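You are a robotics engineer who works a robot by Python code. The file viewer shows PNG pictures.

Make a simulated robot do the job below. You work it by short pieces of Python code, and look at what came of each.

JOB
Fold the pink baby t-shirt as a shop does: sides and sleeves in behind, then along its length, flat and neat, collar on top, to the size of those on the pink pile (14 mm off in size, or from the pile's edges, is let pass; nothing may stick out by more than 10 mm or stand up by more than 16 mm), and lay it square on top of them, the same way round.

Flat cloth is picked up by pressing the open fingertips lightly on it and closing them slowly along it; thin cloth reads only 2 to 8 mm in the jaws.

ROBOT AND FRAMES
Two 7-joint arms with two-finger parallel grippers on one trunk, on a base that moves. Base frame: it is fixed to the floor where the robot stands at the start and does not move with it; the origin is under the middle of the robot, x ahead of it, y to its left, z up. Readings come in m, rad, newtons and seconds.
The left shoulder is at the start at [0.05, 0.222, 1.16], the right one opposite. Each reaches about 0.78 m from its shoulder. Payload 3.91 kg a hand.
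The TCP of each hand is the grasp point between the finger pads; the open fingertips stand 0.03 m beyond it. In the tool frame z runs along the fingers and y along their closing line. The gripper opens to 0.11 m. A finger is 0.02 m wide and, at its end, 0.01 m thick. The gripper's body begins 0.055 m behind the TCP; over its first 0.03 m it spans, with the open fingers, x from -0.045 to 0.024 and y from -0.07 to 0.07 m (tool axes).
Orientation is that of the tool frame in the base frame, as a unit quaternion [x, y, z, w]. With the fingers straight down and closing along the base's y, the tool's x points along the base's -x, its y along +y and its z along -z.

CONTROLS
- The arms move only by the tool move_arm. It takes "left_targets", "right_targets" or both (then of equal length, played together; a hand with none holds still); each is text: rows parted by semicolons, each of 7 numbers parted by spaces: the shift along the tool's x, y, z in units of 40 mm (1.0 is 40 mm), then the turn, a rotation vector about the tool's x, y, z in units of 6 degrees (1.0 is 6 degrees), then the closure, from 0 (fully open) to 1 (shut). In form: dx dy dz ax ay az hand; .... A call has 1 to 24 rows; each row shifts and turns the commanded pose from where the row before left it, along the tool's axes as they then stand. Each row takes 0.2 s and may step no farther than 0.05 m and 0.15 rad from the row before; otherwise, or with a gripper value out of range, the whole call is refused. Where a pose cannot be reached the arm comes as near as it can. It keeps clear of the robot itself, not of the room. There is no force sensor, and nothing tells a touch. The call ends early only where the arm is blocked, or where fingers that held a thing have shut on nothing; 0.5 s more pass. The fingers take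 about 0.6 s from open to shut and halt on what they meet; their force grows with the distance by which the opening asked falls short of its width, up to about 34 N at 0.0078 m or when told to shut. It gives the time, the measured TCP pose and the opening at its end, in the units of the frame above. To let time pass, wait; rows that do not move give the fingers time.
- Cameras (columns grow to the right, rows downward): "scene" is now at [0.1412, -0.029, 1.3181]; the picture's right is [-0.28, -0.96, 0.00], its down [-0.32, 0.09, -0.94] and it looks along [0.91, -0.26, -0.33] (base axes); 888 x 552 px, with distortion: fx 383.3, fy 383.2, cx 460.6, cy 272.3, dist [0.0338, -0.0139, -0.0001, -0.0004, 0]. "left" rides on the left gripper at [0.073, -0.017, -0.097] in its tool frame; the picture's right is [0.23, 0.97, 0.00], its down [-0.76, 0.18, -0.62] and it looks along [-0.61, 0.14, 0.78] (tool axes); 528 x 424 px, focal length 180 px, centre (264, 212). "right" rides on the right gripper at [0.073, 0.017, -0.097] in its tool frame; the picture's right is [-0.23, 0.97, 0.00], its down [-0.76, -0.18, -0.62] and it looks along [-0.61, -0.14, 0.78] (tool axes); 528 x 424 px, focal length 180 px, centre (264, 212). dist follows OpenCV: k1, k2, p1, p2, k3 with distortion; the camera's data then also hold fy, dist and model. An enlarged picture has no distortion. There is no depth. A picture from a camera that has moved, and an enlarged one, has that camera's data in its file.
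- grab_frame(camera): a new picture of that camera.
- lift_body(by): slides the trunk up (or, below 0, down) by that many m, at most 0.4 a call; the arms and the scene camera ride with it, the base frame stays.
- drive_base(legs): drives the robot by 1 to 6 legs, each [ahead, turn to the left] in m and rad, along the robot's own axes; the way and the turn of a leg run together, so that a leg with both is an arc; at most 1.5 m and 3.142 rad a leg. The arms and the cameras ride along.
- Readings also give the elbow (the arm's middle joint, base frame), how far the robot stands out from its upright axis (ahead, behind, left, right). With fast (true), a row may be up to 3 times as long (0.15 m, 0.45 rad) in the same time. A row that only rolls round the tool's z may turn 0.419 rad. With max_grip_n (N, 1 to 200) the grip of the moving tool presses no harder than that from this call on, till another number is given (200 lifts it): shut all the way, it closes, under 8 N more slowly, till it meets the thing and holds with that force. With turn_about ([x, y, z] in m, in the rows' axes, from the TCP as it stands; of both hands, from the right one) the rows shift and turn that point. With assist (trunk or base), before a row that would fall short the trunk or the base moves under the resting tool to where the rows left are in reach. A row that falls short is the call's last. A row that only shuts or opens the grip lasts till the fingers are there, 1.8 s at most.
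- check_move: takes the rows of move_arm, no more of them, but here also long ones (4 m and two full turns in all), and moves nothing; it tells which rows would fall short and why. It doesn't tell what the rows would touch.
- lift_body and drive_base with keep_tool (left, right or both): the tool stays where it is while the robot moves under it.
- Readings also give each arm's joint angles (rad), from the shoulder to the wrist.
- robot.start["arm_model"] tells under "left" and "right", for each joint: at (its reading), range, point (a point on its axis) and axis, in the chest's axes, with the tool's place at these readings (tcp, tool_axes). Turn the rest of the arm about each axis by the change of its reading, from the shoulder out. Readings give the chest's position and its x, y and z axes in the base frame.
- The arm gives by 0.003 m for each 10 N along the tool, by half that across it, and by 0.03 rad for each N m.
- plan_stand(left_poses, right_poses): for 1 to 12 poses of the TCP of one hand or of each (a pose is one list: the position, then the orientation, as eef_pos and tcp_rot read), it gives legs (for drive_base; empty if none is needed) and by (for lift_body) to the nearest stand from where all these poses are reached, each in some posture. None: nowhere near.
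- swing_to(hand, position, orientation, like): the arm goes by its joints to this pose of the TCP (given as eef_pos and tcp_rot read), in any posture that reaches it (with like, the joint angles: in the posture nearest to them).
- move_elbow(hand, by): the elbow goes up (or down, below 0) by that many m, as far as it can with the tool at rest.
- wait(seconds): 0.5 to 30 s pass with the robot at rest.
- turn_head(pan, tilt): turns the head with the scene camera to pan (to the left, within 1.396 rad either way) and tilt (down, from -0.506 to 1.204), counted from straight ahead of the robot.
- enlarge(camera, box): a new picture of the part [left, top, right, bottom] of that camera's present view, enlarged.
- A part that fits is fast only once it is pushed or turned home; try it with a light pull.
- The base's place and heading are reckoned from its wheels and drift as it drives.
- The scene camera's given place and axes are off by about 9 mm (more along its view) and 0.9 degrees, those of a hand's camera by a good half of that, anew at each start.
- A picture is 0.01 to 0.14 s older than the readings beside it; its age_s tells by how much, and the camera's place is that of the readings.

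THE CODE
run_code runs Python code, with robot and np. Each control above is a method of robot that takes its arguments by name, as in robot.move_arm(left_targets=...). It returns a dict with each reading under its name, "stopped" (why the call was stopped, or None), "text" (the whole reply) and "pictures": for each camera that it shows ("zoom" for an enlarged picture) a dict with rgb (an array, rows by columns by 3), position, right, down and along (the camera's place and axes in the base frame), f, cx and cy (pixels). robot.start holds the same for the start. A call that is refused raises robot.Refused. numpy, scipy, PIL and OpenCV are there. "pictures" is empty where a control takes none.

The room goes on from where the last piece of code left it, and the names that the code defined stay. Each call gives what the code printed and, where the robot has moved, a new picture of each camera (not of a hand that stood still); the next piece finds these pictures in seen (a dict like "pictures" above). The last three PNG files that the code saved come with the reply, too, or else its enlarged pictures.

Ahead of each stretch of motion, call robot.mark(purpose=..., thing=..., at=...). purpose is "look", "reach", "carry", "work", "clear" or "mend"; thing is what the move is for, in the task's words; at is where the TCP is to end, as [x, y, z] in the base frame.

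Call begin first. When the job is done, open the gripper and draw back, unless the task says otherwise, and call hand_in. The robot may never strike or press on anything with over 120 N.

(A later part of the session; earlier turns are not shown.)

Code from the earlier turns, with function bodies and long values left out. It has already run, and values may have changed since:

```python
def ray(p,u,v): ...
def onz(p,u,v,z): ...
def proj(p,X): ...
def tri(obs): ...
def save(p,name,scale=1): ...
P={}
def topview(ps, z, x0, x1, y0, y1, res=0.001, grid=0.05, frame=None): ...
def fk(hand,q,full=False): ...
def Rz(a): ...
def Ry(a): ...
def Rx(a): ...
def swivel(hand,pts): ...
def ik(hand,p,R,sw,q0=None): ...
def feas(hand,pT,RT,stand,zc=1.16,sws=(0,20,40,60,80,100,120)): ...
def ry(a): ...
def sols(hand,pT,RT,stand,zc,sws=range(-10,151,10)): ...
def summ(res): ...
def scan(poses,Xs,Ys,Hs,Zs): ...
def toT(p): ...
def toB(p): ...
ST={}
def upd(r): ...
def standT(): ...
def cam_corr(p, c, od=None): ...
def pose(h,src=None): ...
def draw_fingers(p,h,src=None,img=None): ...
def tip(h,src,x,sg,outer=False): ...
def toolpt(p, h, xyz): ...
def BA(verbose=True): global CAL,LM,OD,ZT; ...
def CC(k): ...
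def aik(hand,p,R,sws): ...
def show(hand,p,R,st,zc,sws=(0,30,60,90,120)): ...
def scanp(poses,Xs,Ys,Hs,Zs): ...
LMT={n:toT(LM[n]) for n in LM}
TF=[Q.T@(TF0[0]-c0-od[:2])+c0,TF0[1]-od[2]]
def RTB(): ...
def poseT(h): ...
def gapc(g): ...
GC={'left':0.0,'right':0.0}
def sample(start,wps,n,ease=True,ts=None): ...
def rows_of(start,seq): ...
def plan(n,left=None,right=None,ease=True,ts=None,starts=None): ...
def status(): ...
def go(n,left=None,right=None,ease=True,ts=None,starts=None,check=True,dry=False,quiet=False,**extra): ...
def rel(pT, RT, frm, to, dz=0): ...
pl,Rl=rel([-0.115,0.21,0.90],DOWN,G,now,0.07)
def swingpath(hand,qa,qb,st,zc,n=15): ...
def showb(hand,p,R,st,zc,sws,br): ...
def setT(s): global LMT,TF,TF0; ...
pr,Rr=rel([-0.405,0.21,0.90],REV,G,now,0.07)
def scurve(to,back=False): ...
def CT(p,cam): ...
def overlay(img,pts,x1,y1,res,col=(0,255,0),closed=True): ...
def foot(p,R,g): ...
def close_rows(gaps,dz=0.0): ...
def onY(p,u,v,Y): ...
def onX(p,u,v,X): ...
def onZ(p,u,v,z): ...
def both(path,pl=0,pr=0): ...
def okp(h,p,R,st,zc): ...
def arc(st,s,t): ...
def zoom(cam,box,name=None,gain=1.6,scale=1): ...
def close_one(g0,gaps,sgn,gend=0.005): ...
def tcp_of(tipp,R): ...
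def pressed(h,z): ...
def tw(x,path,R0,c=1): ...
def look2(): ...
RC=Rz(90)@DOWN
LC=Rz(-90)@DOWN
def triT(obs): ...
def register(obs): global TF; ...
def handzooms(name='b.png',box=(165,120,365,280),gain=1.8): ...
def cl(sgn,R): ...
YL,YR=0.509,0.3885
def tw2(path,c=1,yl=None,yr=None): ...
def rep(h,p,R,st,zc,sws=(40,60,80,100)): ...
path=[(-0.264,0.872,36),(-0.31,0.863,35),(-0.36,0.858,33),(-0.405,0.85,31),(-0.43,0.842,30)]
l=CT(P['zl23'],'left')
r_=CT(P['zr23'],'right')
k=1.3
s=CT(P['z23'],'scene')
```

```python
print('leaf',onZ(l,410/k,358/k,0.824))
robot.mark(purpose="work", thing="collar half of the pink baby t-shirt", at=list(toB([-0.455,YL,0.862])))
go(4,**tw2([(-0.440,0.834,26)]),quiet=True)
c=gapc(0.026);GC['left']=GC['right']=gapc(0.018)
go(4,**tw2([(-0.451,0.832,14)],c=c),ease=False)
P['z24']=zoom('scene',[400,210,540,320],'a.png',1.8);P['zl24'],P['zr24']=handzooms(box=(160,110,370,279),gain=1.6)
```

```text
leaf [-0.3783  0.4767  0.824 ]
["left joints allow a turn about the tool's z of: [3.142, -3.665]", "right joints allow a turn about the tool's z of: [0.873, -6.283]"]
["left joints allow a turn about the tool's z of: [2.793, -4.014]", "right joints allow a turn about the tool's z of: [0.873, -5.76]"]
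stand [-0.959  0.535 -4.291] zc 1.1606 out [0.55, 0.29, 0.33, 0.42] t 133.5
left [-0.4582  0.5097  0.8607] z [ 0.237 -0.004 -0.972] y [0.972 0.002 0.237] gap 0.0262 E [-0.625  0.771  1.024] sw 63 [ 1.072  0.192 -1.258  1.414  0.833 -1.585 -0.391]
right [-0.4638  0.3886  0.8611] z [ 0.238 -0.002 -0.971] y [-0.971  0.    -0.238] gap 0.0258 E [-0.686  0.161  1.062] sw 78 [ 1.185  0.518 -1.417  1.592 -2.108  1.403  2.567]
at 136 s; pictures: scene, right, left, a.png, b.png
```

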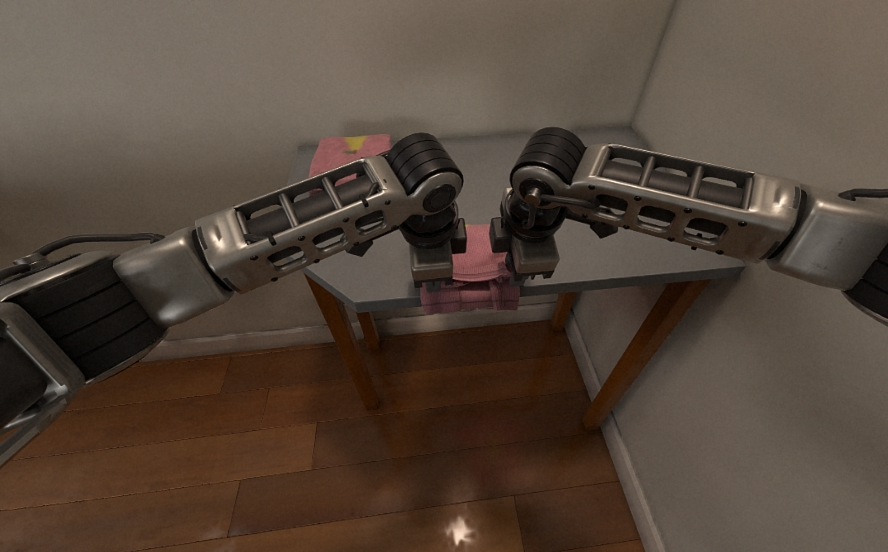

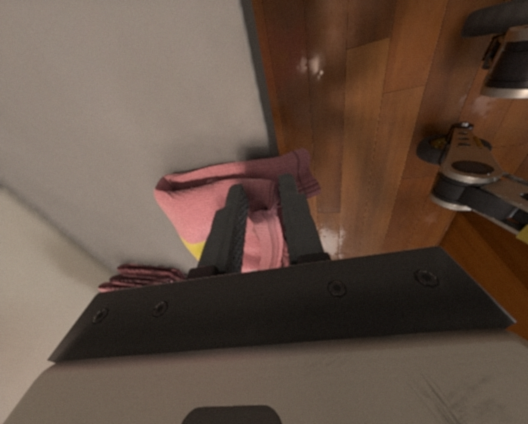

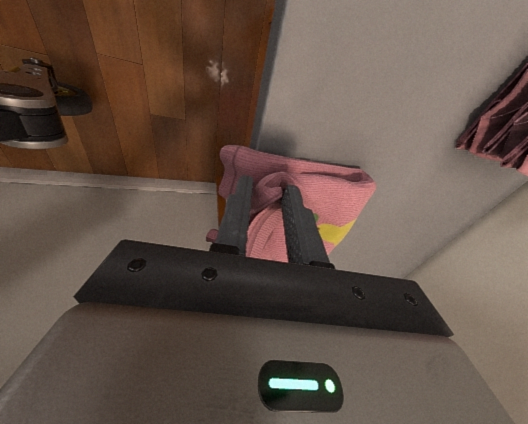

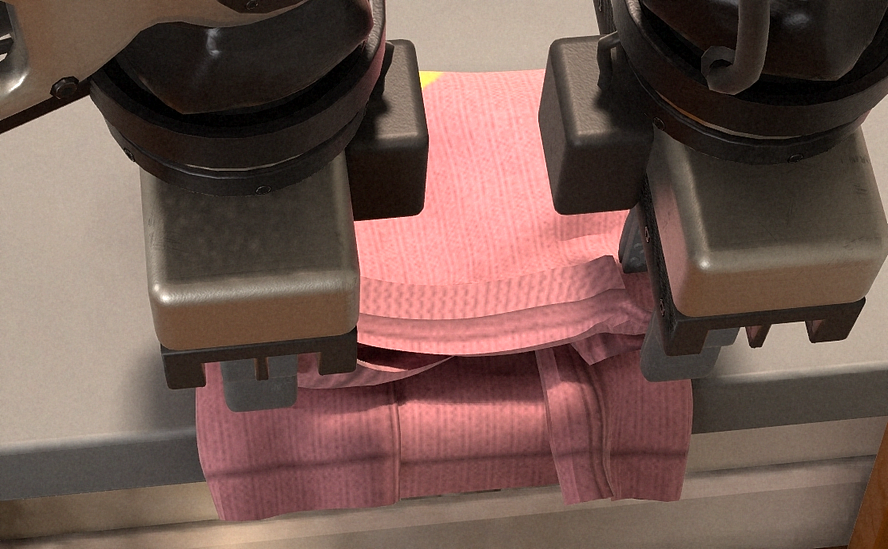

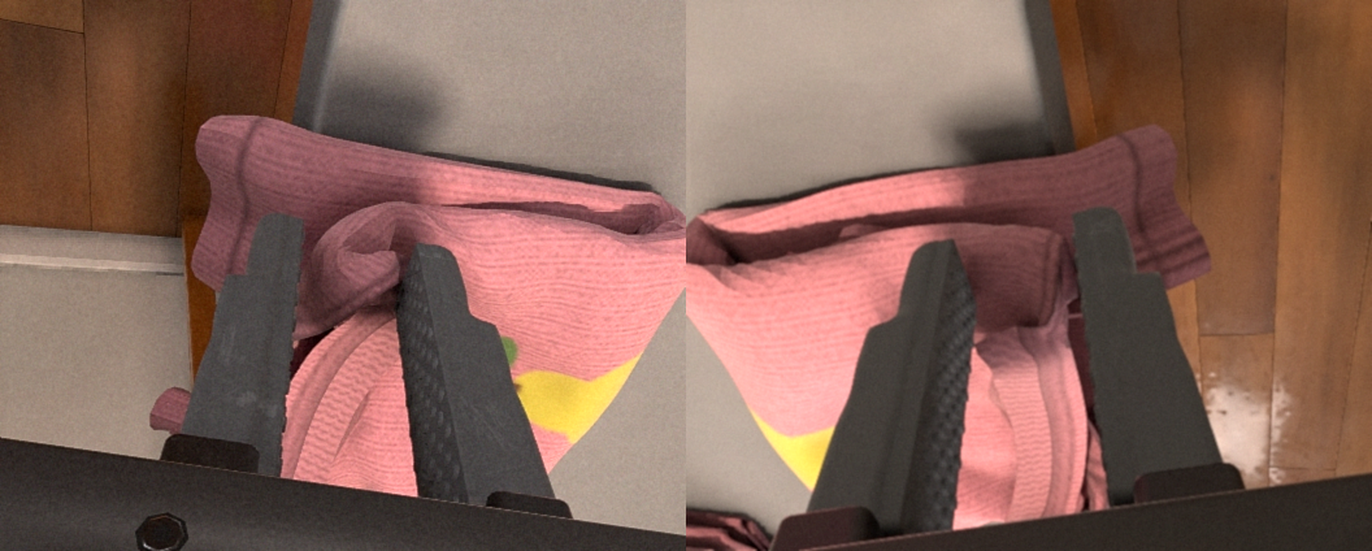

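```python
c70=gapc(0.07);dXR=-0.003
def tw3(path):
    L=[(tcp_of([x,yl,z],Ry(-pt)@LC),Ry(-pt)@LC,c) for x,z,pt,c,yl,yr in path]
    R=[(tcp_of([x+dXR,yr,z],Ry(-pt)@RC),Ry(-pt)@RC,c) for x,z,pt,c,yl,yr in path]
    return dict(left=L,right=R)
path=[(-0.451,0.852,6,gapc(0.03),0.507,0.391),(-0.447,0.850,-3,c70,0.503,0.396),(-0.447,0.827,-5,c70,0.503,0.396)]
robot.mark(purpose="work", thing="collar of the pink baby t-shirt", at=list(toB([-0.445,0.503,0.857])))
go(10,**tw3(path),ts=[0,1,2,3.2])
P['z25']=zoom('scene',[400,210,540,320],'a.png',1.8);P['zl25'],P['zr25']=handzooms(box=(160,110,370,279),gain=1.6)
```

```text
["left joints allow a turn about the tool's z of: [2.269, -3.84]", "right joints allow a turn about the tool's z of: [0.698, -5.236]"]
stand [-0.959  0.535 -4.291] zc 1.1606 out [0.59, 0.29, 0.29, 0.36] t 139.8
left [-0.4448  0.5024  0.8563] z [-0.087  0.003 -0.996] y [ 0.996  0.001 -0.087] gap 0.0699 E [-0.618  0.719  1.043] sw 59 [ 1.14   0.017 -1.166  0.955  1.063 -1.672 -0.654]
right [-0.4474  0.3961  0.857 ] z [-0.083  0.002 -0.997] y [-0.997 -0.001  0.083] gap 0.0702 E [-0.657  0.217  1.069] sw 76 [ 1.234  0.312 -1.379  1.15  -1.841  1.576  2.307]
at 140 s; pictures: scene, right, left, a.png, b.png
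```

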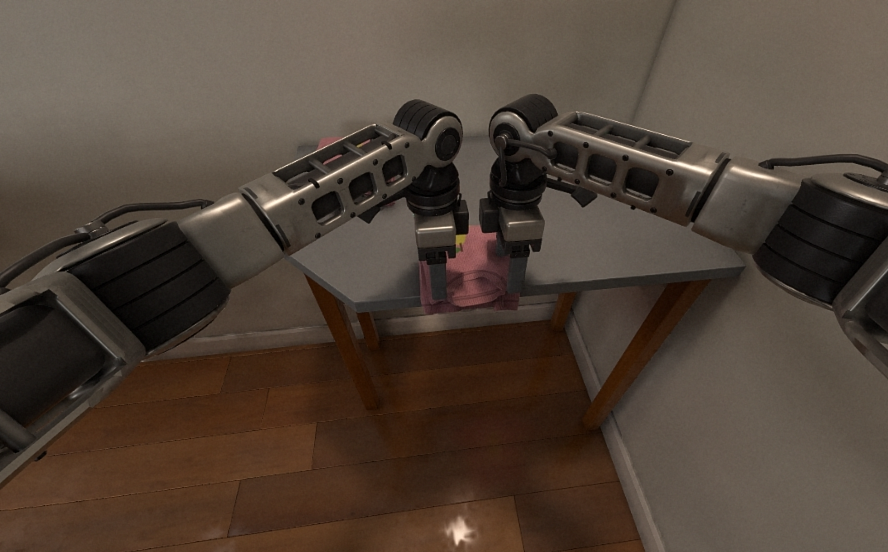

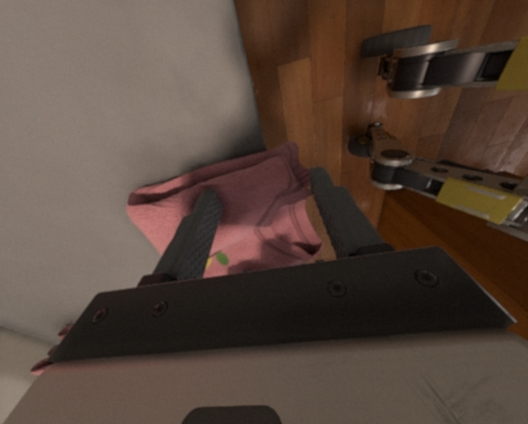

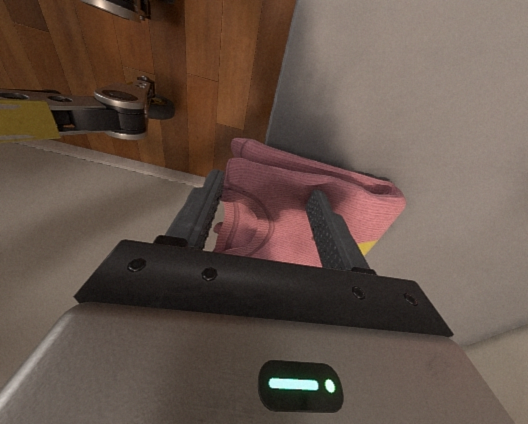

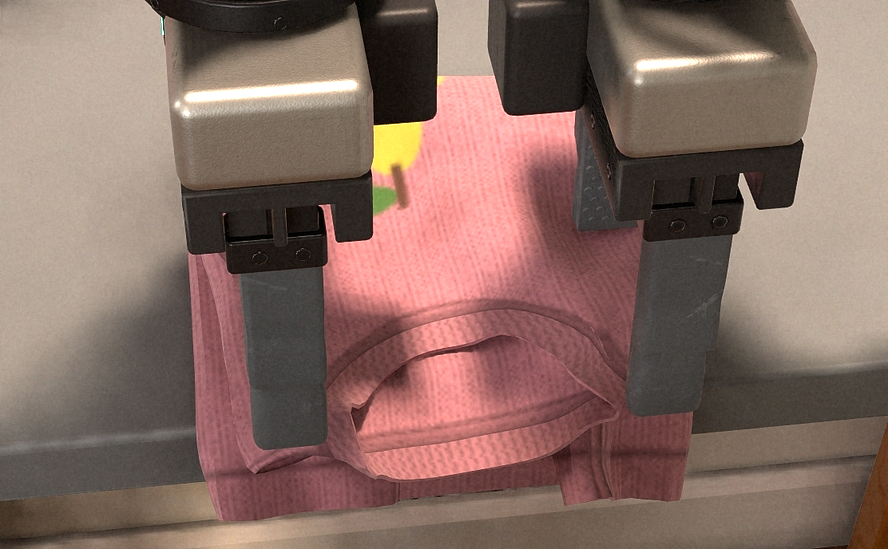

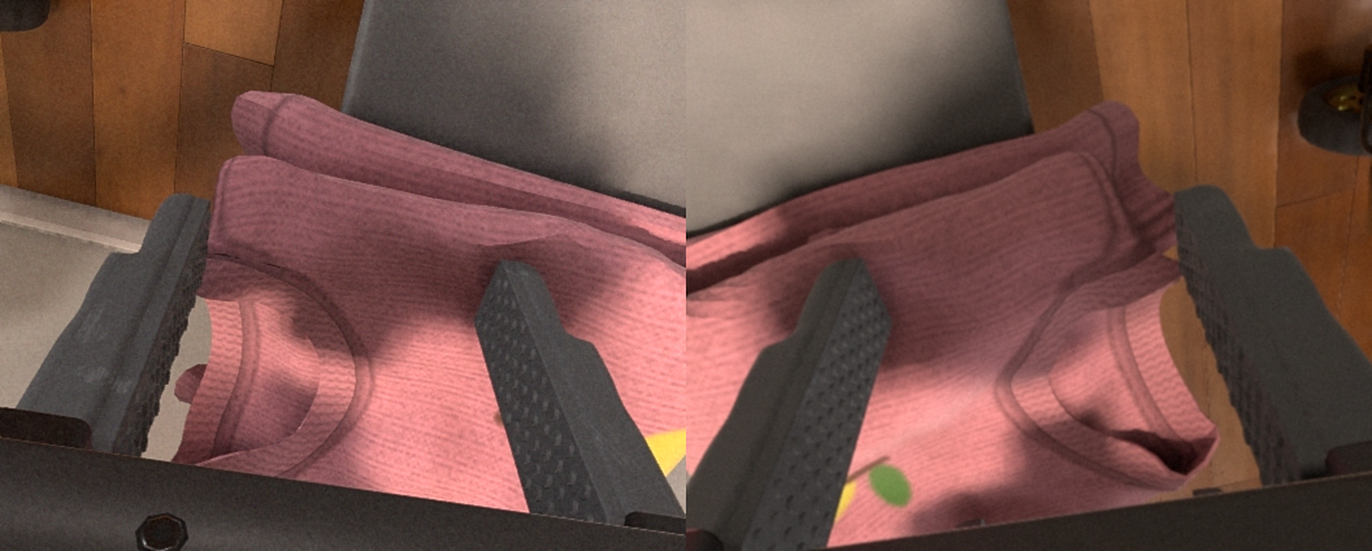

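```python
robot.mark(purpose="clear", thing="pink baby t-shirt", at=list(toB([-0.50,0.58,0.93])))
LH=Ry(-90)@LC;RH=Ry(-90)@RC
go(12,left=[([-0.45,0.51,0.90],Ry(-5)@LC,c70),([-0.51,0.60,0.93],Ry(-45)@LC,gapc(0.075))],right=[([-0.452,0.39,0.90],Ry(-3)@RC,c70),([-0.46,0.33,0.96],Ry(-25)@RC,gapc(0.075))])
P['s26']=robot.grab_frame(camera='scene')['pictures']['scene']
P['z26']=zoom('scene',[390,205,560,320],'a.png',1.7)
save(topview([CT(P['s26'],'scene'),CT(P['z26'],'scene')],0.822,-0.53,-0.29,0.34,0.58,res=0.0004,grid=0.02,frame=TF),'c.png')
```

```text
["left joints allow a turn about the tool's z of: [3.84, -3.665]", "right joints allow a turn about the tool's z of: [0.524, -5.76]"]
stand [-0.959  0.535 -4.291] zc 1.1605 out [0.57, 0.29, 0.44, 0.48] t 143.0
left [-0.5096  0.6009  0.9295] z [ 0.71  -0.005 -0.705] y [0.705 0.    0.71 ] gap 0.0758 E [-0.656  0.889  1.034] sw 72 [ 1.042  0.604 -1.398  2.187  0.344 -1.674 -0.077]
right [-0.4597  0.331   0.9602] z [ 0.414 -0.004 -0.91 ] y [-0.91  -0.    -0.414] gap 0.0762 E [-0.716  0.106  1.102] sw 78 [ 1.293  0.745 -1.309  1.834 -2.105  1.45   2.543]
at 143 s; pictures: scene, right, left, a.png, c.png
```

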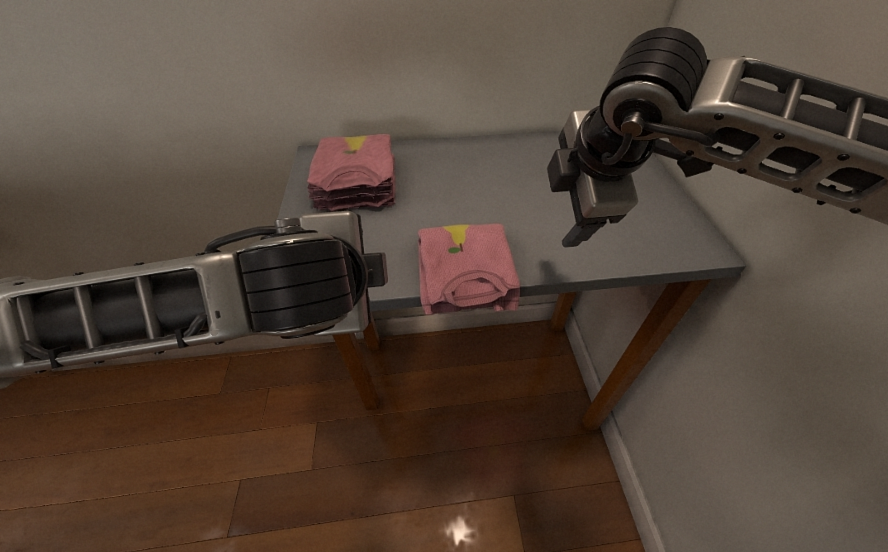

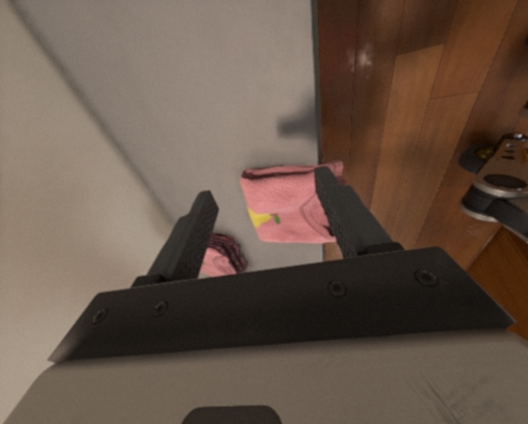

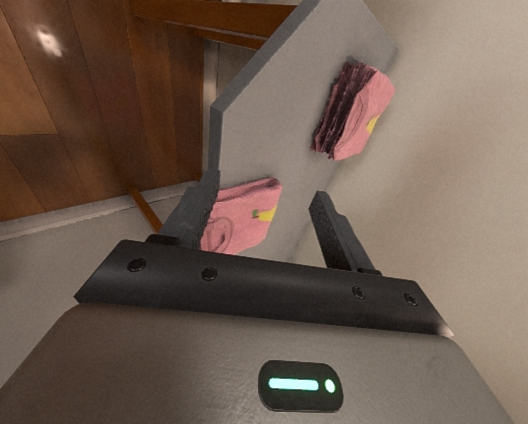

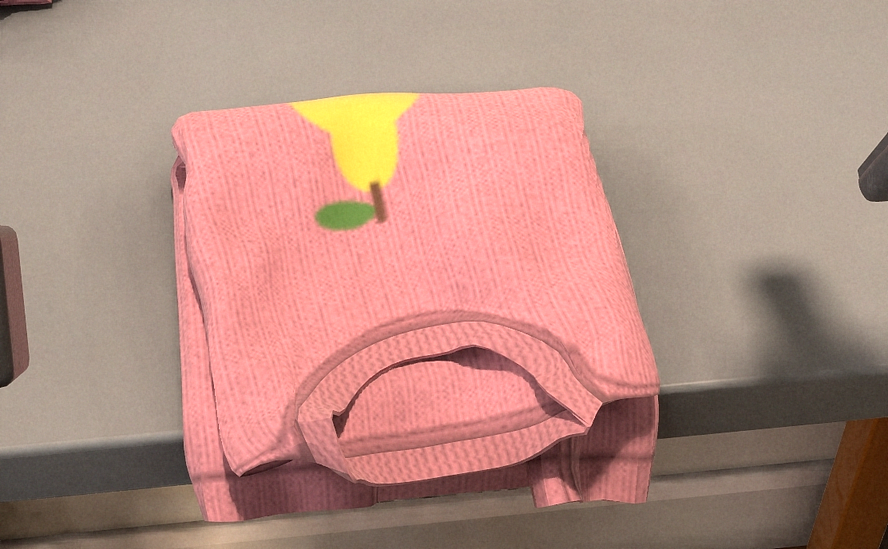

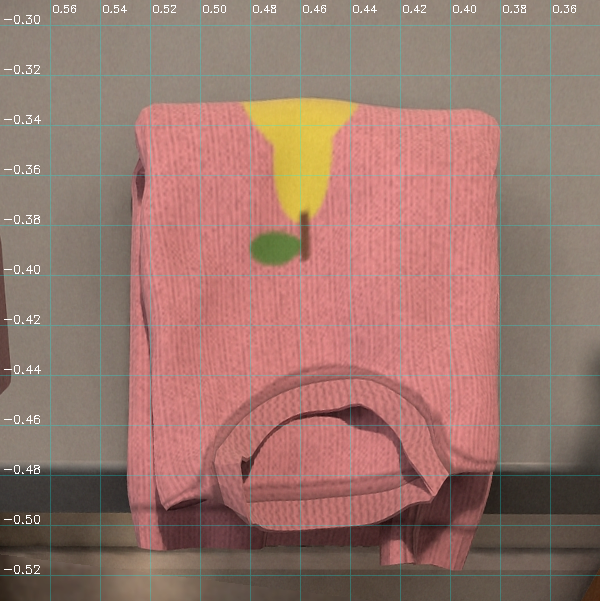

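```python
P['zl26']=zoom('left',[185,165,305,261]);P['zr26']=zoom('right',[230,150,360,254])
save(np.hstack([np.clip(P['zl26']['rgb']*1.3,0,255),np.clip(P['zr26']['rgb']*1.3,0,255)]).astype(np.uint8),'b.png',1.3)
P['zl26p']=zoom('left',[290,50,430,162],'a.png',1.3,1.5)
```

```text
at 143 s; pictures: b.png, a.png
```

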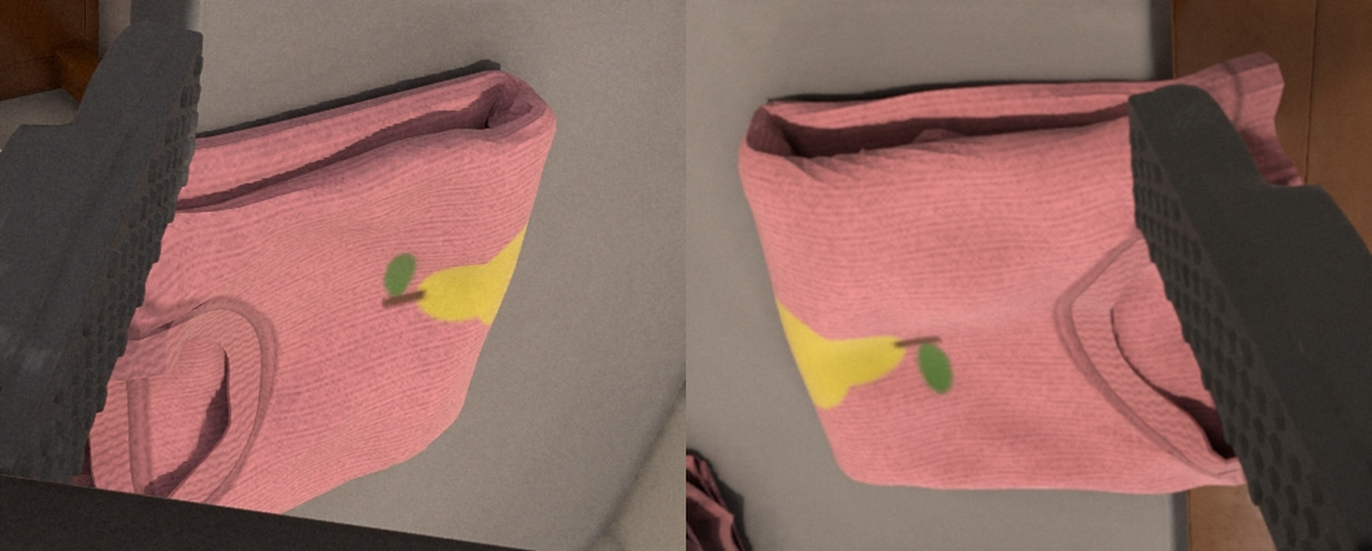

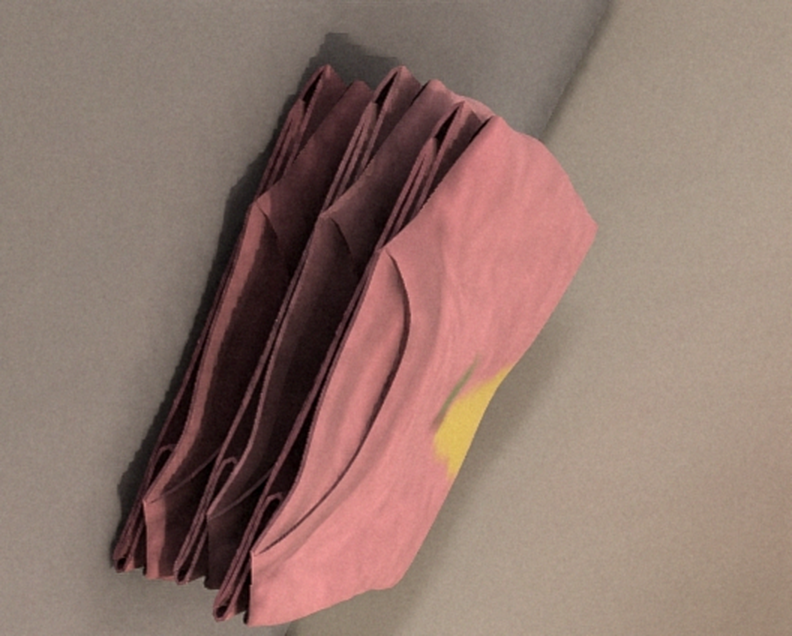

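```python
s=CT(P['z26'],'scene');l=CT(P['zl26'],'left');r_=CT(P['zr26'],'right');k=1.3
print('leaf',triT([(s,345,215),(l,400/k,274/k),(r_,(935-686)/k,368/k)]))
print('stem',triT([(s,381,222),(l,384/k,303/k),(r_,(940-686)/k,341/k)]))
print('stem base',triT([(s,374,182),(l,424/k,294/k),(r_,(896-686)/k,345/k)]))
print('collar seam',triT([(s,440,311),(l,277/k,360/k),(r_,(1054-686)/k,320/k)]))
print('hemR',triT([(s,648,503),(r_,(1280-686)/k,62/k)]))
print('right top edge',[onY(r_,(u-686)/k,v/k,0.386) for u,v in((790,157),(900,150),(1000,135),(1100,122))])
print('left top edge',[onY(l,u/k,v/k,0.518) for u,v in((490,132),(400,148),(300,182),(200,212))])
now=standT();q0=np.array(ST['right_joint angles'])
for p_,pt,yaw in(([-0.55,0.385,0.87],70,0),([-0.53,0.385,0.90],60,0),([-0.50,0.40,0.95],60,10),([-0.54,0.39,0.82],85,0)):
  R_=Rz(yaw)@Ry(-pt)@RC
  for sw in(40,60):
    rs=[r for r in sols('right',p_,R_,now,1.16,(sw,)) if r[1][5]<0 and r[1][1]<1.5]
    if not rs:print(p_,sw,'--');continue
    sp=swingpath('right',q0,rs[0][1],now,1.16,17);a,b=sp[0][0],sp[-1][0]
    dev=max(np.linalg.norm(t-(a+(b-a)*np.clip((t-a)@(b-a)/((b-a)@(b-a)),0,1))) for t,_,_ in sp)
    pts=np.concatenate([b_ for _,b_,_ in sp]);over=pts[pts[:,0]>-0.48]
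    print(p_,pt,sw,np.round(rs[0][1],2),'dev %.2f'%dev,'Ymin %.2f Ymax %.2f'%(pts[:,1].min(),pts[:,1].max()),'zmin over table %.3f'%(over[:,2].min()),'EYmin %.3f'%min(e[1] for _,_,e in sp),'sink %.3f'%(min(a[2],b[2])-min(t[2] for t,_,_ in sp)))
```

```text
leaf (array([-0.3888,  0.4706,  0.8216]), array([0.0006, 0.0004, 0.0003]))
stem (array([-0.3924,  0.4589,  0.8206]), array([0.0007, 0.0006, 0.0004]))
stem base (array([-0.3778,  0.4594,  0.8247]), array([0.0007, 0.0005, 0.0005]))
collar seam (array([-0.4305,  0.4469,  0.8163]), array([0.0033, 0.0023, 0.0021]))
hemR (array([-0.4889,  0.3841,  0.7803]), array([0.0008, 0.0008]))
right top edge [array([-0.363 ,  0.386 ,  0.8289]), array([-0.3962,  0.386 ,  0.8244]), array([-0.4225,  0.386 ,  0.8161]), array([-0.4478,  0.386 ,  0.8093])]
left top edge [array([-0.3634,  0.518 ,  0.822 ]), array([-0.3962,  0.518 ,  0.8161]), array([-0.4331,  0.518 ,  0.8163]), array([-0.4635,  0.518 ,  0.8151])]
[-0.55, 0.385, 0.87] 70 40 [ 0.12  0.61 -0.92  2.17 -0.62 -1.09 -0.38] dev 0.21 Ymin 0.23 Ymax 0.58 zmin over table 0.935 EYmin 0.106 sink 0.000
[-0.55, 0.385, 0.87] 70 60 [ 0.47  0.74 -1.32  2.17 -0.57 -1.27 -0.1 ] dev 0.19 Ymin 0.23 Ymax 0.57 zmin over table 0.935 EYmin 0.106 sink 0.000
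[-0.53, 0.385, 0.9] 60 40 [ 0.26  0.55 -0.83  2.23 -0.25 -1.29 -0.62] dev 0.24 Ymin 0.23 Ymax 0.59 zmin over table 0.922 EYmin 0.106 sink 0.000
[-0.53, 0.385, 0.9] 60 60 [ 0.59  0.72 -1.19  2.23 -0.18 -1.36 -0.3 ] dev 0.22 Ymin 0.23 Ymax 0.58 zmin over table 0.913 EYmin 0.106 sink 0.000
[-0.5, 0.4, 0.95] 60 40 [ 0.39  0.51 -0.72  2.23  0.04 -1.27 -0.86] dev 0.22 Ymin 0.23 Ymax 0.59 zmin over table 0.926 EYmin 0.106 sink 0.000
[-0.5, 0.4, 0.95] 60 60 [ 0.68  0.71 -1.05  2.23  0.09 -1.25 -0.53] dev 0.20 Ymin 0.23 Ymax 0.58 zmin over table 0.922 EYmin 0.106 sink 0.000
[-0.54, 0.39, 0.82] 85 40 [ 0.09  0.55 -1.02  1.84 -1.21 -0.93  0.13] dev 0.17 Ymin 0.23 Ymax 0.56 zmin over table 0.909 EYmin 0.106 sink 0.000
[-0.54, 0.39, 0.82] 85 60 [ 0.4   0.64 -1.41  1.84 -1.07 -1.19  0.26] dev 0.16 Ymin 0.23 Ymax 0.56 zmin over table 0.906 EYmin 0.106 sink 0.000
at 143 s; pictures: none, as the robot has not moved
```

```python
qL=np.array(ST['left_joint angles'])
for s_,t_ in((-0.04,10),(-0.05,14)):
  st=arc(now,s_,t_);print(np.round(st,3))
  Lb=swingpath('left',qL,qL,st,1.16,2)[0];Lp_=np.vstack([Lb[1],(Lb[1][5]+Lb[2])/2,(Lb[1][0]+Lb[1][5])/2])
  for p_,pt in(([-0.55,0.392,0.82],85),):
    R_=Ry(-pt)@RC
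    for sw in(40,60):
      rs=[r for r in sols('right',p_,R_,st,1.16,(sw,)) if r[1][5]<0 and r[1][1]<1.5]
      if not rs:print('--');continue
      sp=swingpath('right',q0,rs[0][1],st,1.16,17);a,b=sp[0][0],sp[-1][0]
      dev=max(np.linalg.norm(t-(a+(b-a)*np.clip((t-a)@(b-a)/((b-a)@(b-a)),0,1))) for t,_,_ in sp)
      pts=np.concatenate([b_ for _,b_,_ in sp]);over=pts[pts[:,0]>-0.51]
      print(' ',sw,np.round(rs[0][1],2),'dev %.2f'%dev,'to left %.3f'%np.linalg.norm(pts[:,None]-Lp_[None],axis=2).min(),'zmin near table %.3f'%over[:,2].min(),'EYmin %.3f'%min(e[1] for _,_,e in sp))
  for h,y,R0 in(('left',0.508,LC),('right',0.394,RC)):
    for x,z,pt in((-0.49,0.80,90),(-0.55,0.80,90),(-0.46,0.98,55)):
      print('  ',h,x,z,pt,summ([r for r in sols(h,[x,y,z],Ry(-pt)@R0,st,1.16) if r[1][5]<0 and r[1][1]<1.5]))
```

```text
[-0.999  0.535  5.709]
  40 [-0.05  0.57 -0.79  1.86 -1.23 -0.93  0.14] dev 0.18 to left 0.064 zmin near table 0.788 EYmin 0.154
  60 [ 0.23  0.72 -1.18  1.86 -1.09 -1.19  0.27] dev 0.17 to left 0.074 zmin near table 0.785 EYmin 0.143
   left -0.49 0.8 90 30..120 D0.53
   left -0.55 0.8 90 0..110 D0.50
   left -0.46 0.98 55 10..150 D0.44
   right -0.49 0.8 90 -10..130 D0.44
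   right -0.55 0.8 90 -10..120 D0.41
   right -0.46 0.98 55 0..130 D0.33
[-1.009  0.533  9.709]
  40 [-0.12  0.57 -0.7   1.88 -1.24 -0.92  0.14] dev 0.18 to left 0.071 zmin near table 0.789 EYmin 0.172
  60 [ 0.15  0.75 -1.08  1.88 -1.1  -1.19  0.27] dev 0.17 to left 0.083 zmin near table 0.785 EYmin 0.143
   left -0.49 0.8 90 40..120 D0.54
   left -0.55 0.8 90 20..110 D0.51
   left -0.46 0.98 55 10..150 D0.46
   right -0.49 0.8 90 -10..130 D0.44
   right -0.55 0.8 90 -10..120 D0.41
   right -0.46 0.98 55 -10..120 D0.32
at 143 s; pictures: none, as the robot has not moved
```

```python
st=arc(now,-0.04,10)
Lb=swingpath('left',qL,qL,st,1.16,2)[0];Lp_=np.vstack([Lb[1],(Lb[1][5]+Lb[2])/2,(Lb[1][0]+Lb[1][5])/2]);res=[]
for x in(-0.58,-0.54,-0.50):
 for y in(0.28,0.33,0.38):
  for z in(0.86,0.92,0.98):
   for pt in(70,85):
    for sw in(20,40,60):
      rs=[r for r in sols('right',[x,y,z],Ry(-pt)@RC,st,1.16,(sw,)) if r[1][5]<0 and r[1][1]<1.5 and r[3]>0.1]
      if not rs:continue
      sp=swingpath('right',q0,rs[0][1],st,1.16,13);a,b=sp[0][0],sp[-1][0]
      dev=max(np.linalg.norm(t-(a+(b-a)*np.clip((t-a)@(b-a)/((b-a)@(b-a)),0,1))) for t,_,_ in sp)
      pts=np.concatenate([b_ for _,b_,_ in sp]);over=pts[pts[:,0]>-0.53]
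      dl=np.linalg.norm(pts[:,None]-Lp_[None],axis=2).min();ey=min(e[1] for _,_,e in sp)
      if dev<0.19 and over[:,2].min()>0.86 and ey>0.12:res.append((round(dl,3),x,y,z,pt,sw,round(dev,3),round(ey,3),np.round(rs[0][1],2)))
for r in sorted(res,key=lambda r:-r[0])[:14]:print(*r)
```

```text
at 143 s; pictures: none, as the robot has not moved
```

```python
def evalswing(qa,qb,st):
    sp=swingpath('right',qa,qb,st,1.16,13);a,b=sp[0][0],sp[-1][0]
    dev=max(np.linalg.norm(t-(a+(b-a)*np.clip((t-a)@(b-a)/((b-a)@(b-a)+1e-9),0,1))) for t,_,_ in sp)
    pts=np.concatenate([b_ for _,b_,_ in sp]);over=pts[(pts[:,0]>-0.52)]
    return round(np.linalg.norm(pts[:,None]-Lp_[None],axis=2).min(),3),round(dev,3),round(over[:,2].min() if len(over) else 9,3),round(min(e[1] for _,_,e in sp),3),round(pts[:,1].min(),3)
res=[]
for x in(-0.58,-0.52,-0.46,-0.40):
 for y in(0.28,0.34,0.40):
  for z in(0.86,0.92,0.98):
   for pt in(70,88):
    for sw in(20,40,60):
      rs=[r for r in sols('right',[x,y,z],Ry(-pt)@RC,st,1.16,(sw,)) if r[1][5]<0 and r[1][1]<1.5 and r[3]>0.1]
      if rs:res.append((*evalswing(q0,rs[0][1],st),x,y,z,pt,sw,np.round(rs[0][1],2)))
for r in sorted([r for r in res if r[1]<0.195 and r[2]>0.84],key=lambda r:-r[0])[:12]:print(*r)
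print()
for r in sorted([r for r in res if r[1]<0.2],key=lambda r:-r[0])[:12]:print(*r)
```

```text
0.135 0.116 0.852 0.126 0.18 -0.4 0.28 0.92 88 60 [ 0.27  0.78 -0.59  1.72 -0.78 -0.62  0.03]
0.131 0.136 0.907 0.113 0.18 -0.4 0.28 0.98 88 60 [ 0.33  0.84 -0.54  1.86 -0.51 -0.69 -0.2 ]
0.122 0.148 0.853 0.116 0.18 -0.4 0.28 0.92 70 60 [ 0.37  0.83 -0.56  1.81 -0.06 -0.78 -0.53]
0.12 0.129 0.859 0.112 0.18 -0.46 0.28 0.92 88 60 [ 0.03  0.81 -0.45  1.94 -0.82 -0.67  0.  ]
0.12 0.147 0.907 0.099 0.18 -0.46 0.28 0.98 88 60 [ 0.07  0.88 -0.38  2.09 -0.55 -0.75 -0.22]
0.115 0.177 0.907 0.106 0.18 -0.4 0.28 0.98 70 60 [ 0.46  0.88 -0.53  1.92  0.1  -0.91 -0.62]
0.111 0.157 0.853 0.101 0.18 -0.46 0.28 0.92 70 60 [ 0.12  0.87 -0.41  2.04 -0.13 -0.85 -0.5 ]
0.109 0.145 0.859 0.105 0.18 -0.52 0.28 0.92 88 60 [-0.24  0.81 -0.32  2.12 -0.92 -0.7   0.01]
0.108 0.152 0.852 0.154 0.18 -0.4 0.28 0.92 88 40 [ 0.14  0.54 -0.27  1.72 -0.65 -0.44 -0.38]
0.108 0.14 0.852 0.145 0.24 -0.4 0.34 0.92 88 60 [ 0.42  0.72 -0.81  1.73 -0.77 -0.8   0.03]
0.107 0.153 0.902 0.121 0.18 -0.58 0.28 0.86 88 60 [-0.48  0.71 -0.3   2.06 -1.36 -0.66  0.32]
0.105 0.151 0.859 0.125 0.24 -0.46 0.34 0.92 88 60 [ 0.24  0.79 -0.76  1.94 -0.82 -0.89  0.01]

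0.151 0.106 0.792 0.143 0.18 -0.4 0.28 0.86 88 60 [ 0.26  0.71 -0.64  1.54 -1.08 -0.58  0.31]
0.135 0.116 0.852 0.126 0.18 -0.4 0.28 0.92 88 60 [ 0.27  0.78 -0.59  1.72 -0.78 -0.62  0.03]
0.132 0.127 0.792 0.154 0.18 -0.4 0.28 0.86 88 40 [ 0.13  0.49 -0.31  1.54 -1.11 -0.36  0.06]
0.131 0.117 0.799 0.127 0.18 -0.46 0.28 0.86 88 60 [ 0.03  0.75 -0.53  1.75 -1.11 -0.63  0.27]
0.131 0.136 0.907 0.113 0.18 -0.4 0.28 0.98 88 60 [ 0.33  0.84 -0.54  1.86 -0.51 -0.69 -0.2 ]
0.128 0.129 0.792 0.154 0.24 -0.4 0.34 0.86 88 60 [ 0.39  0.65 -0.86  1.54 -1.   -0.75  0.25]
0.125 0.13 0.793 0.13 0.18 -0.4 0.28 0.86 70 60 [ 0.32  0.77 -0.61  1.67 -0.25 -0.66 -0.39]
0.122 0.148 0.853 0.116 0.18 -0.4 0.28 0.92 70 60 [ 0.37  0.83 -0.56  1.81 -0.06 -0.78 -0.53]
0.12 0.129 0.859 0.112 0.18 -0.46 0.28 0.92 88 60 [ 0.03  0.81 -0.45  1.94 -0.82 -0.67  0.  ]
0.12 0.147 0.907 0.099 0.18 -0.46 0.28 0.98 88 60 [ 0.07  0.88 -0.38  2.09 -0.55 -0.75 -0.22]
0.117 0.133 0.799 0.119 0.18 -0.52 0.28 0.86 88 60 [-0.22  0.75 -0.41  1.93 -1.2  -0.66  0.27]
0.115 0.177 0.907 0.106 0.18 -0.4 0.28 0.98 70 60 [ 0.46  0.88 -0.53  1.92  0.1  -0.91 -0.62]
at 143 s; pictures: none, as the robot has not moved
```

```python
c75=gapc(0.075)
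robot.mark(purpose="reach", thing="folded pink baby t-shirt", at=list(toB([-0.54,0.62,0.81])))
r=upd(robot.drive_base(legs=[[-0.04,float(np.radians(10))]]));print(r['text'].split('\n')[-1])
go(10,left=[([-0.55,0.635,0.81],LH,c75)])
st=standT();qL=np.array(ST['left_joint angles']);q0=np.array(ST['right_joint angles'])
Lb=swingpath('left',qL,qL,st,1.16,2)[0];Lp_=np.vstack([Lb[1],(Lb[1][5]+Lb[2])/2,(Lb[1][0]+Lb[1][5])/2]);res=[]
for x in(-0.56,-0.52,-0.48):
 for y in(0.34,0.38):
  for z in(0.89,0.93):
    for sw in(40,55):
      rs=[r for r in sols('right',[x,y,z],Ry(-88)@RC,st,1.16,(sw,)) if r[1][5]<0 and r[1][1]<1.5 and r[3]>0.1]
      if rs:res.append((*evalswing(q0,rs[0][1],st),x,y,z,sw,np.round(rs[0][1],2)))
for r in res:print(*r)
```

```text
head pan, tilt: [-0.03, 0.848]
["left joints allow a turn about the tool's z of: [3.84, -2.618]"]
stand [-0.997  0.536  5.564] zc 1.1605 out [0.57, 0.29, 0.39, 0.48] t 146.8
left [-0.5502  0.6347  0.8095] z [ 1.     0.006 -0.001] y [ 0.001 -0.004  1.   ] gap 0.0758 E [-0.791  0.88   0.952] sw 76 [ 0.754  0.405 -1.847  1.593 -0.927 -1.442  0.463]
right [-0.4708  0.4205  0.9601] z [ 0.409  0.07  -0.91 ] y [-0.896 -0.16  -0.415] gap 0.0762 E [-0.685  0.154  1.102] sw 78 [ 1.293  0.747 -1.307  1.834 -2.105  1.45   2.541]
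0.046 0.19 0.867 0.154 0.24 -0.56 0.34 0.89 40 [-0.32  0.59 -0.42  2.14 -1.15 -0.73 -0.04]
0.062 0.172 0.862 0.116 0.24 -0.56 0.34 0.89 55 [-0.17  0.79 -0.65  2.14 -1.12 -0.94  0.09]
0.052 0.204 0.908 0.149 0.24 -0.56 0.34 0.93 40 [-0.3   0.62 -0.39  2.26 -0.97 -0.77 -0.22]
0.06 0.181 0.904 0.108 0.24 -0.56 0.34 0.93 55 [-0.16  0.82 -0.6   2.26 -0.98 -0.97 -0.04]
0.041 0.198 0.869 0.152 0.28 -0.56 0.38 0.89 40 [-0.13  0.63 -0.69  2.12 -1.14 -0.94 -0.04]
0.052 0.185 0.866 0.124 0.28 -0.56 0.38 0.89 55 [ 0.09  0.79 -0.97  2.12 -1.08 -1.14  0.08]
0.047 0.211 0.908 0.148 0.28 -0.56 0.38 0.93 40 [-0.11  0.65 -0.66  2.24 -1.01 -0.98 -0.19]
0.053 0.196 0.908 0.118 0.28 -0.56 0.38 0.93 55 [ 0.11  0.82 -0.93  2.24 -0.97 -1.18 -0.04]
0.063 0.182 0.829 0.154 0.24 -0.52 0.34 0.89 40 [-0.18  0.57 -0.43  2.04 -1.06 -0.69 -0.09]
0.07 0.162 0.829 0.126 0.24 -0.52 0.34 0.89 55 [-0.04  0.76 -0.66  2.04 -1.04 -0.88  0.07]
0.066 0.196 0.869 0.154 0.24 -0.52 0.34 0.93 40 [-0.16  0.59 -0.39  2.16 -0.87 -0.74 -0.27]
0.075 0.172 0.869 0.118 0.24 -0.52 0.34 0.93 55 [-0.02  0.79 -0.61  2.16 -0.89 -0.92 -0.07]
0.058 0.191 0.829 0.154 0.28 -0.52 0.38 0.89 40 [-0.04  0.58 -0.64  2.02 -1.06 -0.86 -0.08]
0.064 0.176 0.829 0.136 0.28 -0.52 0.38 0.89 55 [ 0.15  0.74 -0.91  2.02 -1.01 -1.06  0.06]
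0.061 0.206 0.869 0.154 0.28 -0.52 0.38 0.93 40 [-0.01  0.6  -0.61  2.14 -0.92 -0.91 -0.23]
0.068 0.188 0.869 0.13 0.28 -0.52 0.38 0.93 55 [ 0.18  0.77 -0.87  2.14 -0.89 -1.09 -0.06]
0.068 0.173 0.829 0.154 0.24 -0.48 0.34 0.89 40 [-0.05  0.55 -0.44  1.92 -0.98 -0.65 -0.13]
0.067 0.154 0.829 0.136 0.24 -0.48 0.34 0.89 55 [ 0.09  0.72 -0.68  1.92 -0.97 -0.83  0.05]
0.079 0.187 0.869 0.154 0.24 -0.48 0.34 0.93 40 [-0.03  0.57 -0.41  2.04 -0.8  -0.71 -0.31]
0.084 0.164 0.869 0.128 0.24 -0.48 0.34 0.93 55 [ 0.11  0.76 -0.64  2.04 -0.82 -0.87 -0.09]
0.062 0.184 0.829 0.154 0.28 -0.48 0.38 0.89 40 [ 0.07  0.54 -0.62  1.91 -1.   -0.8  -0.1 ]
0.06 0.168 0.829 0.149 0.28 -0.48 0.38 0.89 55 [ 0.24  0.69 -0.88  1.91 -0.95 -0.98  0.05]
0.075 0.199 0.869 0.154 0.28 -0.48 0.38 0.93 40 [ 0.09  0.56 -0.59  2.02 -0.85 -0.85 -0.26]
0.079 0.18 0.869 0.142 0.28 -0.48 0.38 0.93 55 [ 0.27  0.72 -0.85  2.02 -0.83 -1.02 -0.07]
at 147 s; pictures: scene, right, left
```

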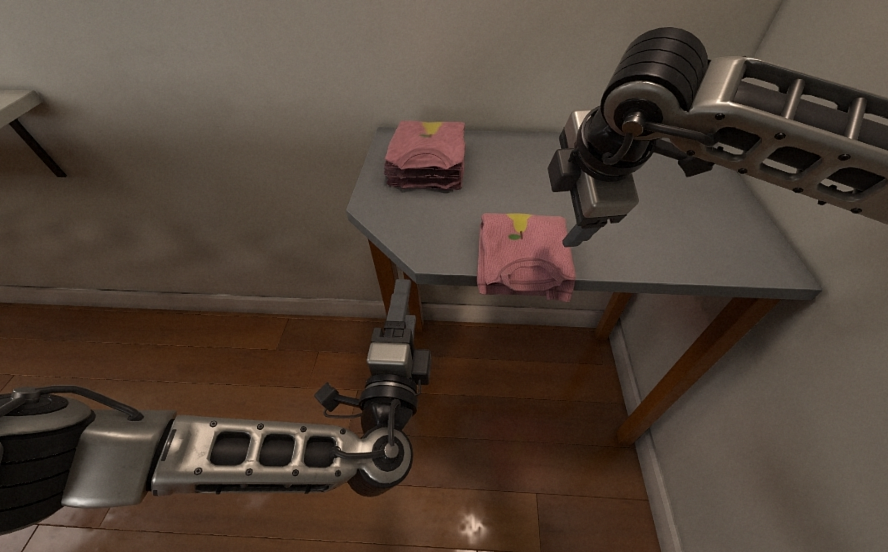

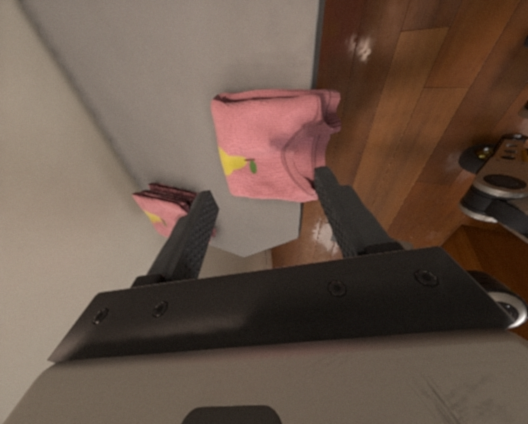

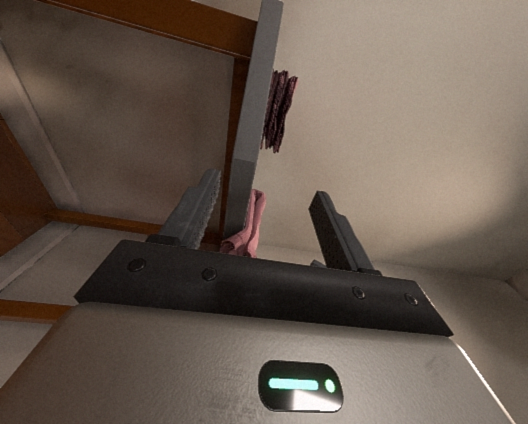

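```python
import inspect
status()
print(LMT)
```

```text
stand [-0.997  0.536  5.564] zc 1.1605 out [0.57, 0.29, 0.39, 0.48] t 146.8
left [-0.5502  0.6347  0.8095] z [ 1.     0.006 -0.001] y [ 0.001 -0.004  1.   ] gap 0.0758 E [-0.791  0.88   0.952] sw 76 [ 0.754  0.405 -1.847  1.593 -0.927 -1.442  0.463]
right [-0.4708  0.4205  0.9601] z [ 0.409  0.07  -0.91 ] y [-0.896 -0.16  -0.415] gap 0.0762 E [-0.685  0.154  1.102] sw 78 [ 1.293  0.747 -1.307  1.834 -2.105  1.45   2.541]
{'A': array([-0.3089,  0.7775,  0.7983]), 'B': array([-0.458 ,  0.6281,  0.797 ]), 'C': array([-0.458 ,  0.0028,  0.7982]), 'D': array([0.   , 0.   , 0.798]), 'E': array([-0.0008,  0.7775,  0.7983]), 'hemF': array([-0.4142,  0.1436,  0.8056]), 'hemN': array([-0.4133,  0.4081,  0.8009]), 'colN': array([-0.0577,  0.3222,  0.8022]), 'colF': array([-0.0563,  0.2264,  0.8004]), 'stem': array([-0.1687,  0.2739,  0.8027]), 'leaf': array([-0.1739,  0.2609,  0.8029]), 'pitF': array([-0.2084,  0.1386,  0.8018]), 'pitN': array([-0.2088,  0.4096,  0.8019]), 'slN1': array([-0.1524,  0.4903,  0.8033]), 'slF1': array([-0.1543,  0.0599,  0.8043]), 'pcL': array([-0.2451,  0.6778,  0.8491]), 'pcR': array([-0.2455,  0.5935,  0.8526]), 'psL': array([-0.2208,  0.7133,  0.8542]), 'pleaf': array([-0.1343,  0.6457,  0.8561]), 'pbL': array([-0.2484,  0.6804,  0.8083]), 'pbR': array([-0.2511,  0.5952,  0.8119]), 't1': array([-0.2155,  0.3925,  0.8094]), 'u1': array([-0.2872,  0.4336,  0.8082]), 'cR': array([-0.129 ,  0.4137,  0.8024]), 'fc': array([-0.1498,  0.5274,  0.8181]), 'flc': array([-0.4767,  0.475 ,  0.8148])}
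at 147 s; pictures: none, as the robot has not moved
```

```python
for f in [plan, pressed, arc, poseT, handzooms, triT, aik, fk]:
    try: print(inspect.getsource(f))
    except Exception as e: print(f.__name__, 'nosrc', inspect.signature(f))
p=robot.grab_frame(camera='scene')['pictures']['scene']
save(np.clip(p['rgb']*1.3,0,255).astype(np.uint8),'s0',1.5)
pr=robot.grab_frame(camera='right')['pictures']['right']
save(np.clip(pr['rgb']*1.3,0,255).astype(np.uint8),'r0',2)
pl=robot.grab_frame(camera='left')['pictures']['left']
save(np.clip(pl['rgb']*1.3,0,255).astype(np.uint8),'l0',2)
```

```text
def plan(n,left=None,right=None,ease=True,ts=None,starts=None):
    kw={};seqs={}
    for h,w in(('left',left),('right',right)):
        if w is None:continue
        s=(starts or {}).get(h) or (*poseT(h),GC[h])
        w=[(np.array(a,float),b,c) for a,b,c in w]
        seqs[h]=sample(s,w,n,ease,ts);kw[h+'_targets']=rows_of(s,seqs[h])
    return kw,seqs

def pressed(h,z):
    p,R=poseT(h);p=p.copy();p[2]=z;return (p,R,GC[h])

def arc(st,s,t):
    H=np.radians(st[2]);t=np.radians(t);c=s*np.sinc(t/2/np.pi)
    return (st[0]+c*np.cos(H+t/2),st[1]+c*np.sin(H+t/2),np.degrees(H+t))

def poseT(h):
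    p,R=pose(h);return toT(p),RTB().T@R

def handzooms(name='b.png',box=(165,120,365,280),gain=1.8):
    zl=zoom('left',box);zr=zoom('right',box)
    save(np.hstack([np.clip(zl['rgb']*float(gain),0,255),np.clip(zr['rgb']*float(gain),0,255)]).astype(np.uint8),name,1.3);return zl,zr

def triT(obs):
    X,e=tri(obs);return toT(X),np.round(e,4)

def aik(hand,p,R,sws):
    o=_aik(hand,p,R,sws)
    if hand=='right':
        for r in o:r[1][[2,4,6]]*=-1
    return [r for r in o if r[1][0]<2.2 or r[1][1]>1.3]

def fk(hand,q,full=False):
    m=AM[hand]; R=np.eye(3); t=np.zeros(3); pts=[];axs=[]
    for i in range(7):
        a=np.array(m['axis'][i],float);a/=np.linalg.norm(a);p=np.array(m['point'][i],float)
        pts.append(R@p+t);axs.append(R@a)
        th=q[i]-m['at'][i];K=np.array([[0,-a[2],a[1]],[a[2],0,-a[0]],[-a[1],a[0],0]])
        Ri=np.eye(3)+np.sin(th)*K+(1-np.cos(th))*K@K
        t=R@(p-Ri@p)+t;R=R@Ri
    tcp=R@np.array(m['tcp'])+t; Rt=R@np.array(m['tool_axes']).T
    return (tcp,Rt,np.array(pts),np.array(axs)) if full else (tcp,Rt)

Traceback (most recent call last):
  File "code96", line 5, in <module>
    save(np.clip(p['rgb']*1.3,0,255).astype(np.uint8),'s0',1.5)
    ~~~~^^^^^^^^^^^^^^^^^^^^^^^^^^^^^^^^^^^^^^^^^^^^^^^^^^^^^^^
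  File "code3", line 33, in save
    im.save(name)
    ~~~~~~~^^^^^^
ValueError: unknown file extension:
at 147 s; pictures: none, as the robot has not moved
```

```python
p=robot.grab_frame(camera='scene')['pictures']['scene']
save(np.clip(p['rgb']*1.3,0,255).astype(np.uint8),'s0.png',1.5)
pr=robot.grab_frame(camera='right')['pictures']['right']
save(np.clip(pr['rgb']*1.3,0,255).astype(np.uint8),'r0.png',2)
pl=robot.grab_frame(camera='left')['pictures']['left']
save(np.clip(pl['rgb']*1.3,0,255).astype(np.uint8),'l0.png',2)
```

```text
at 147 s; pictures: s0.png, r0.png, l0.png
```

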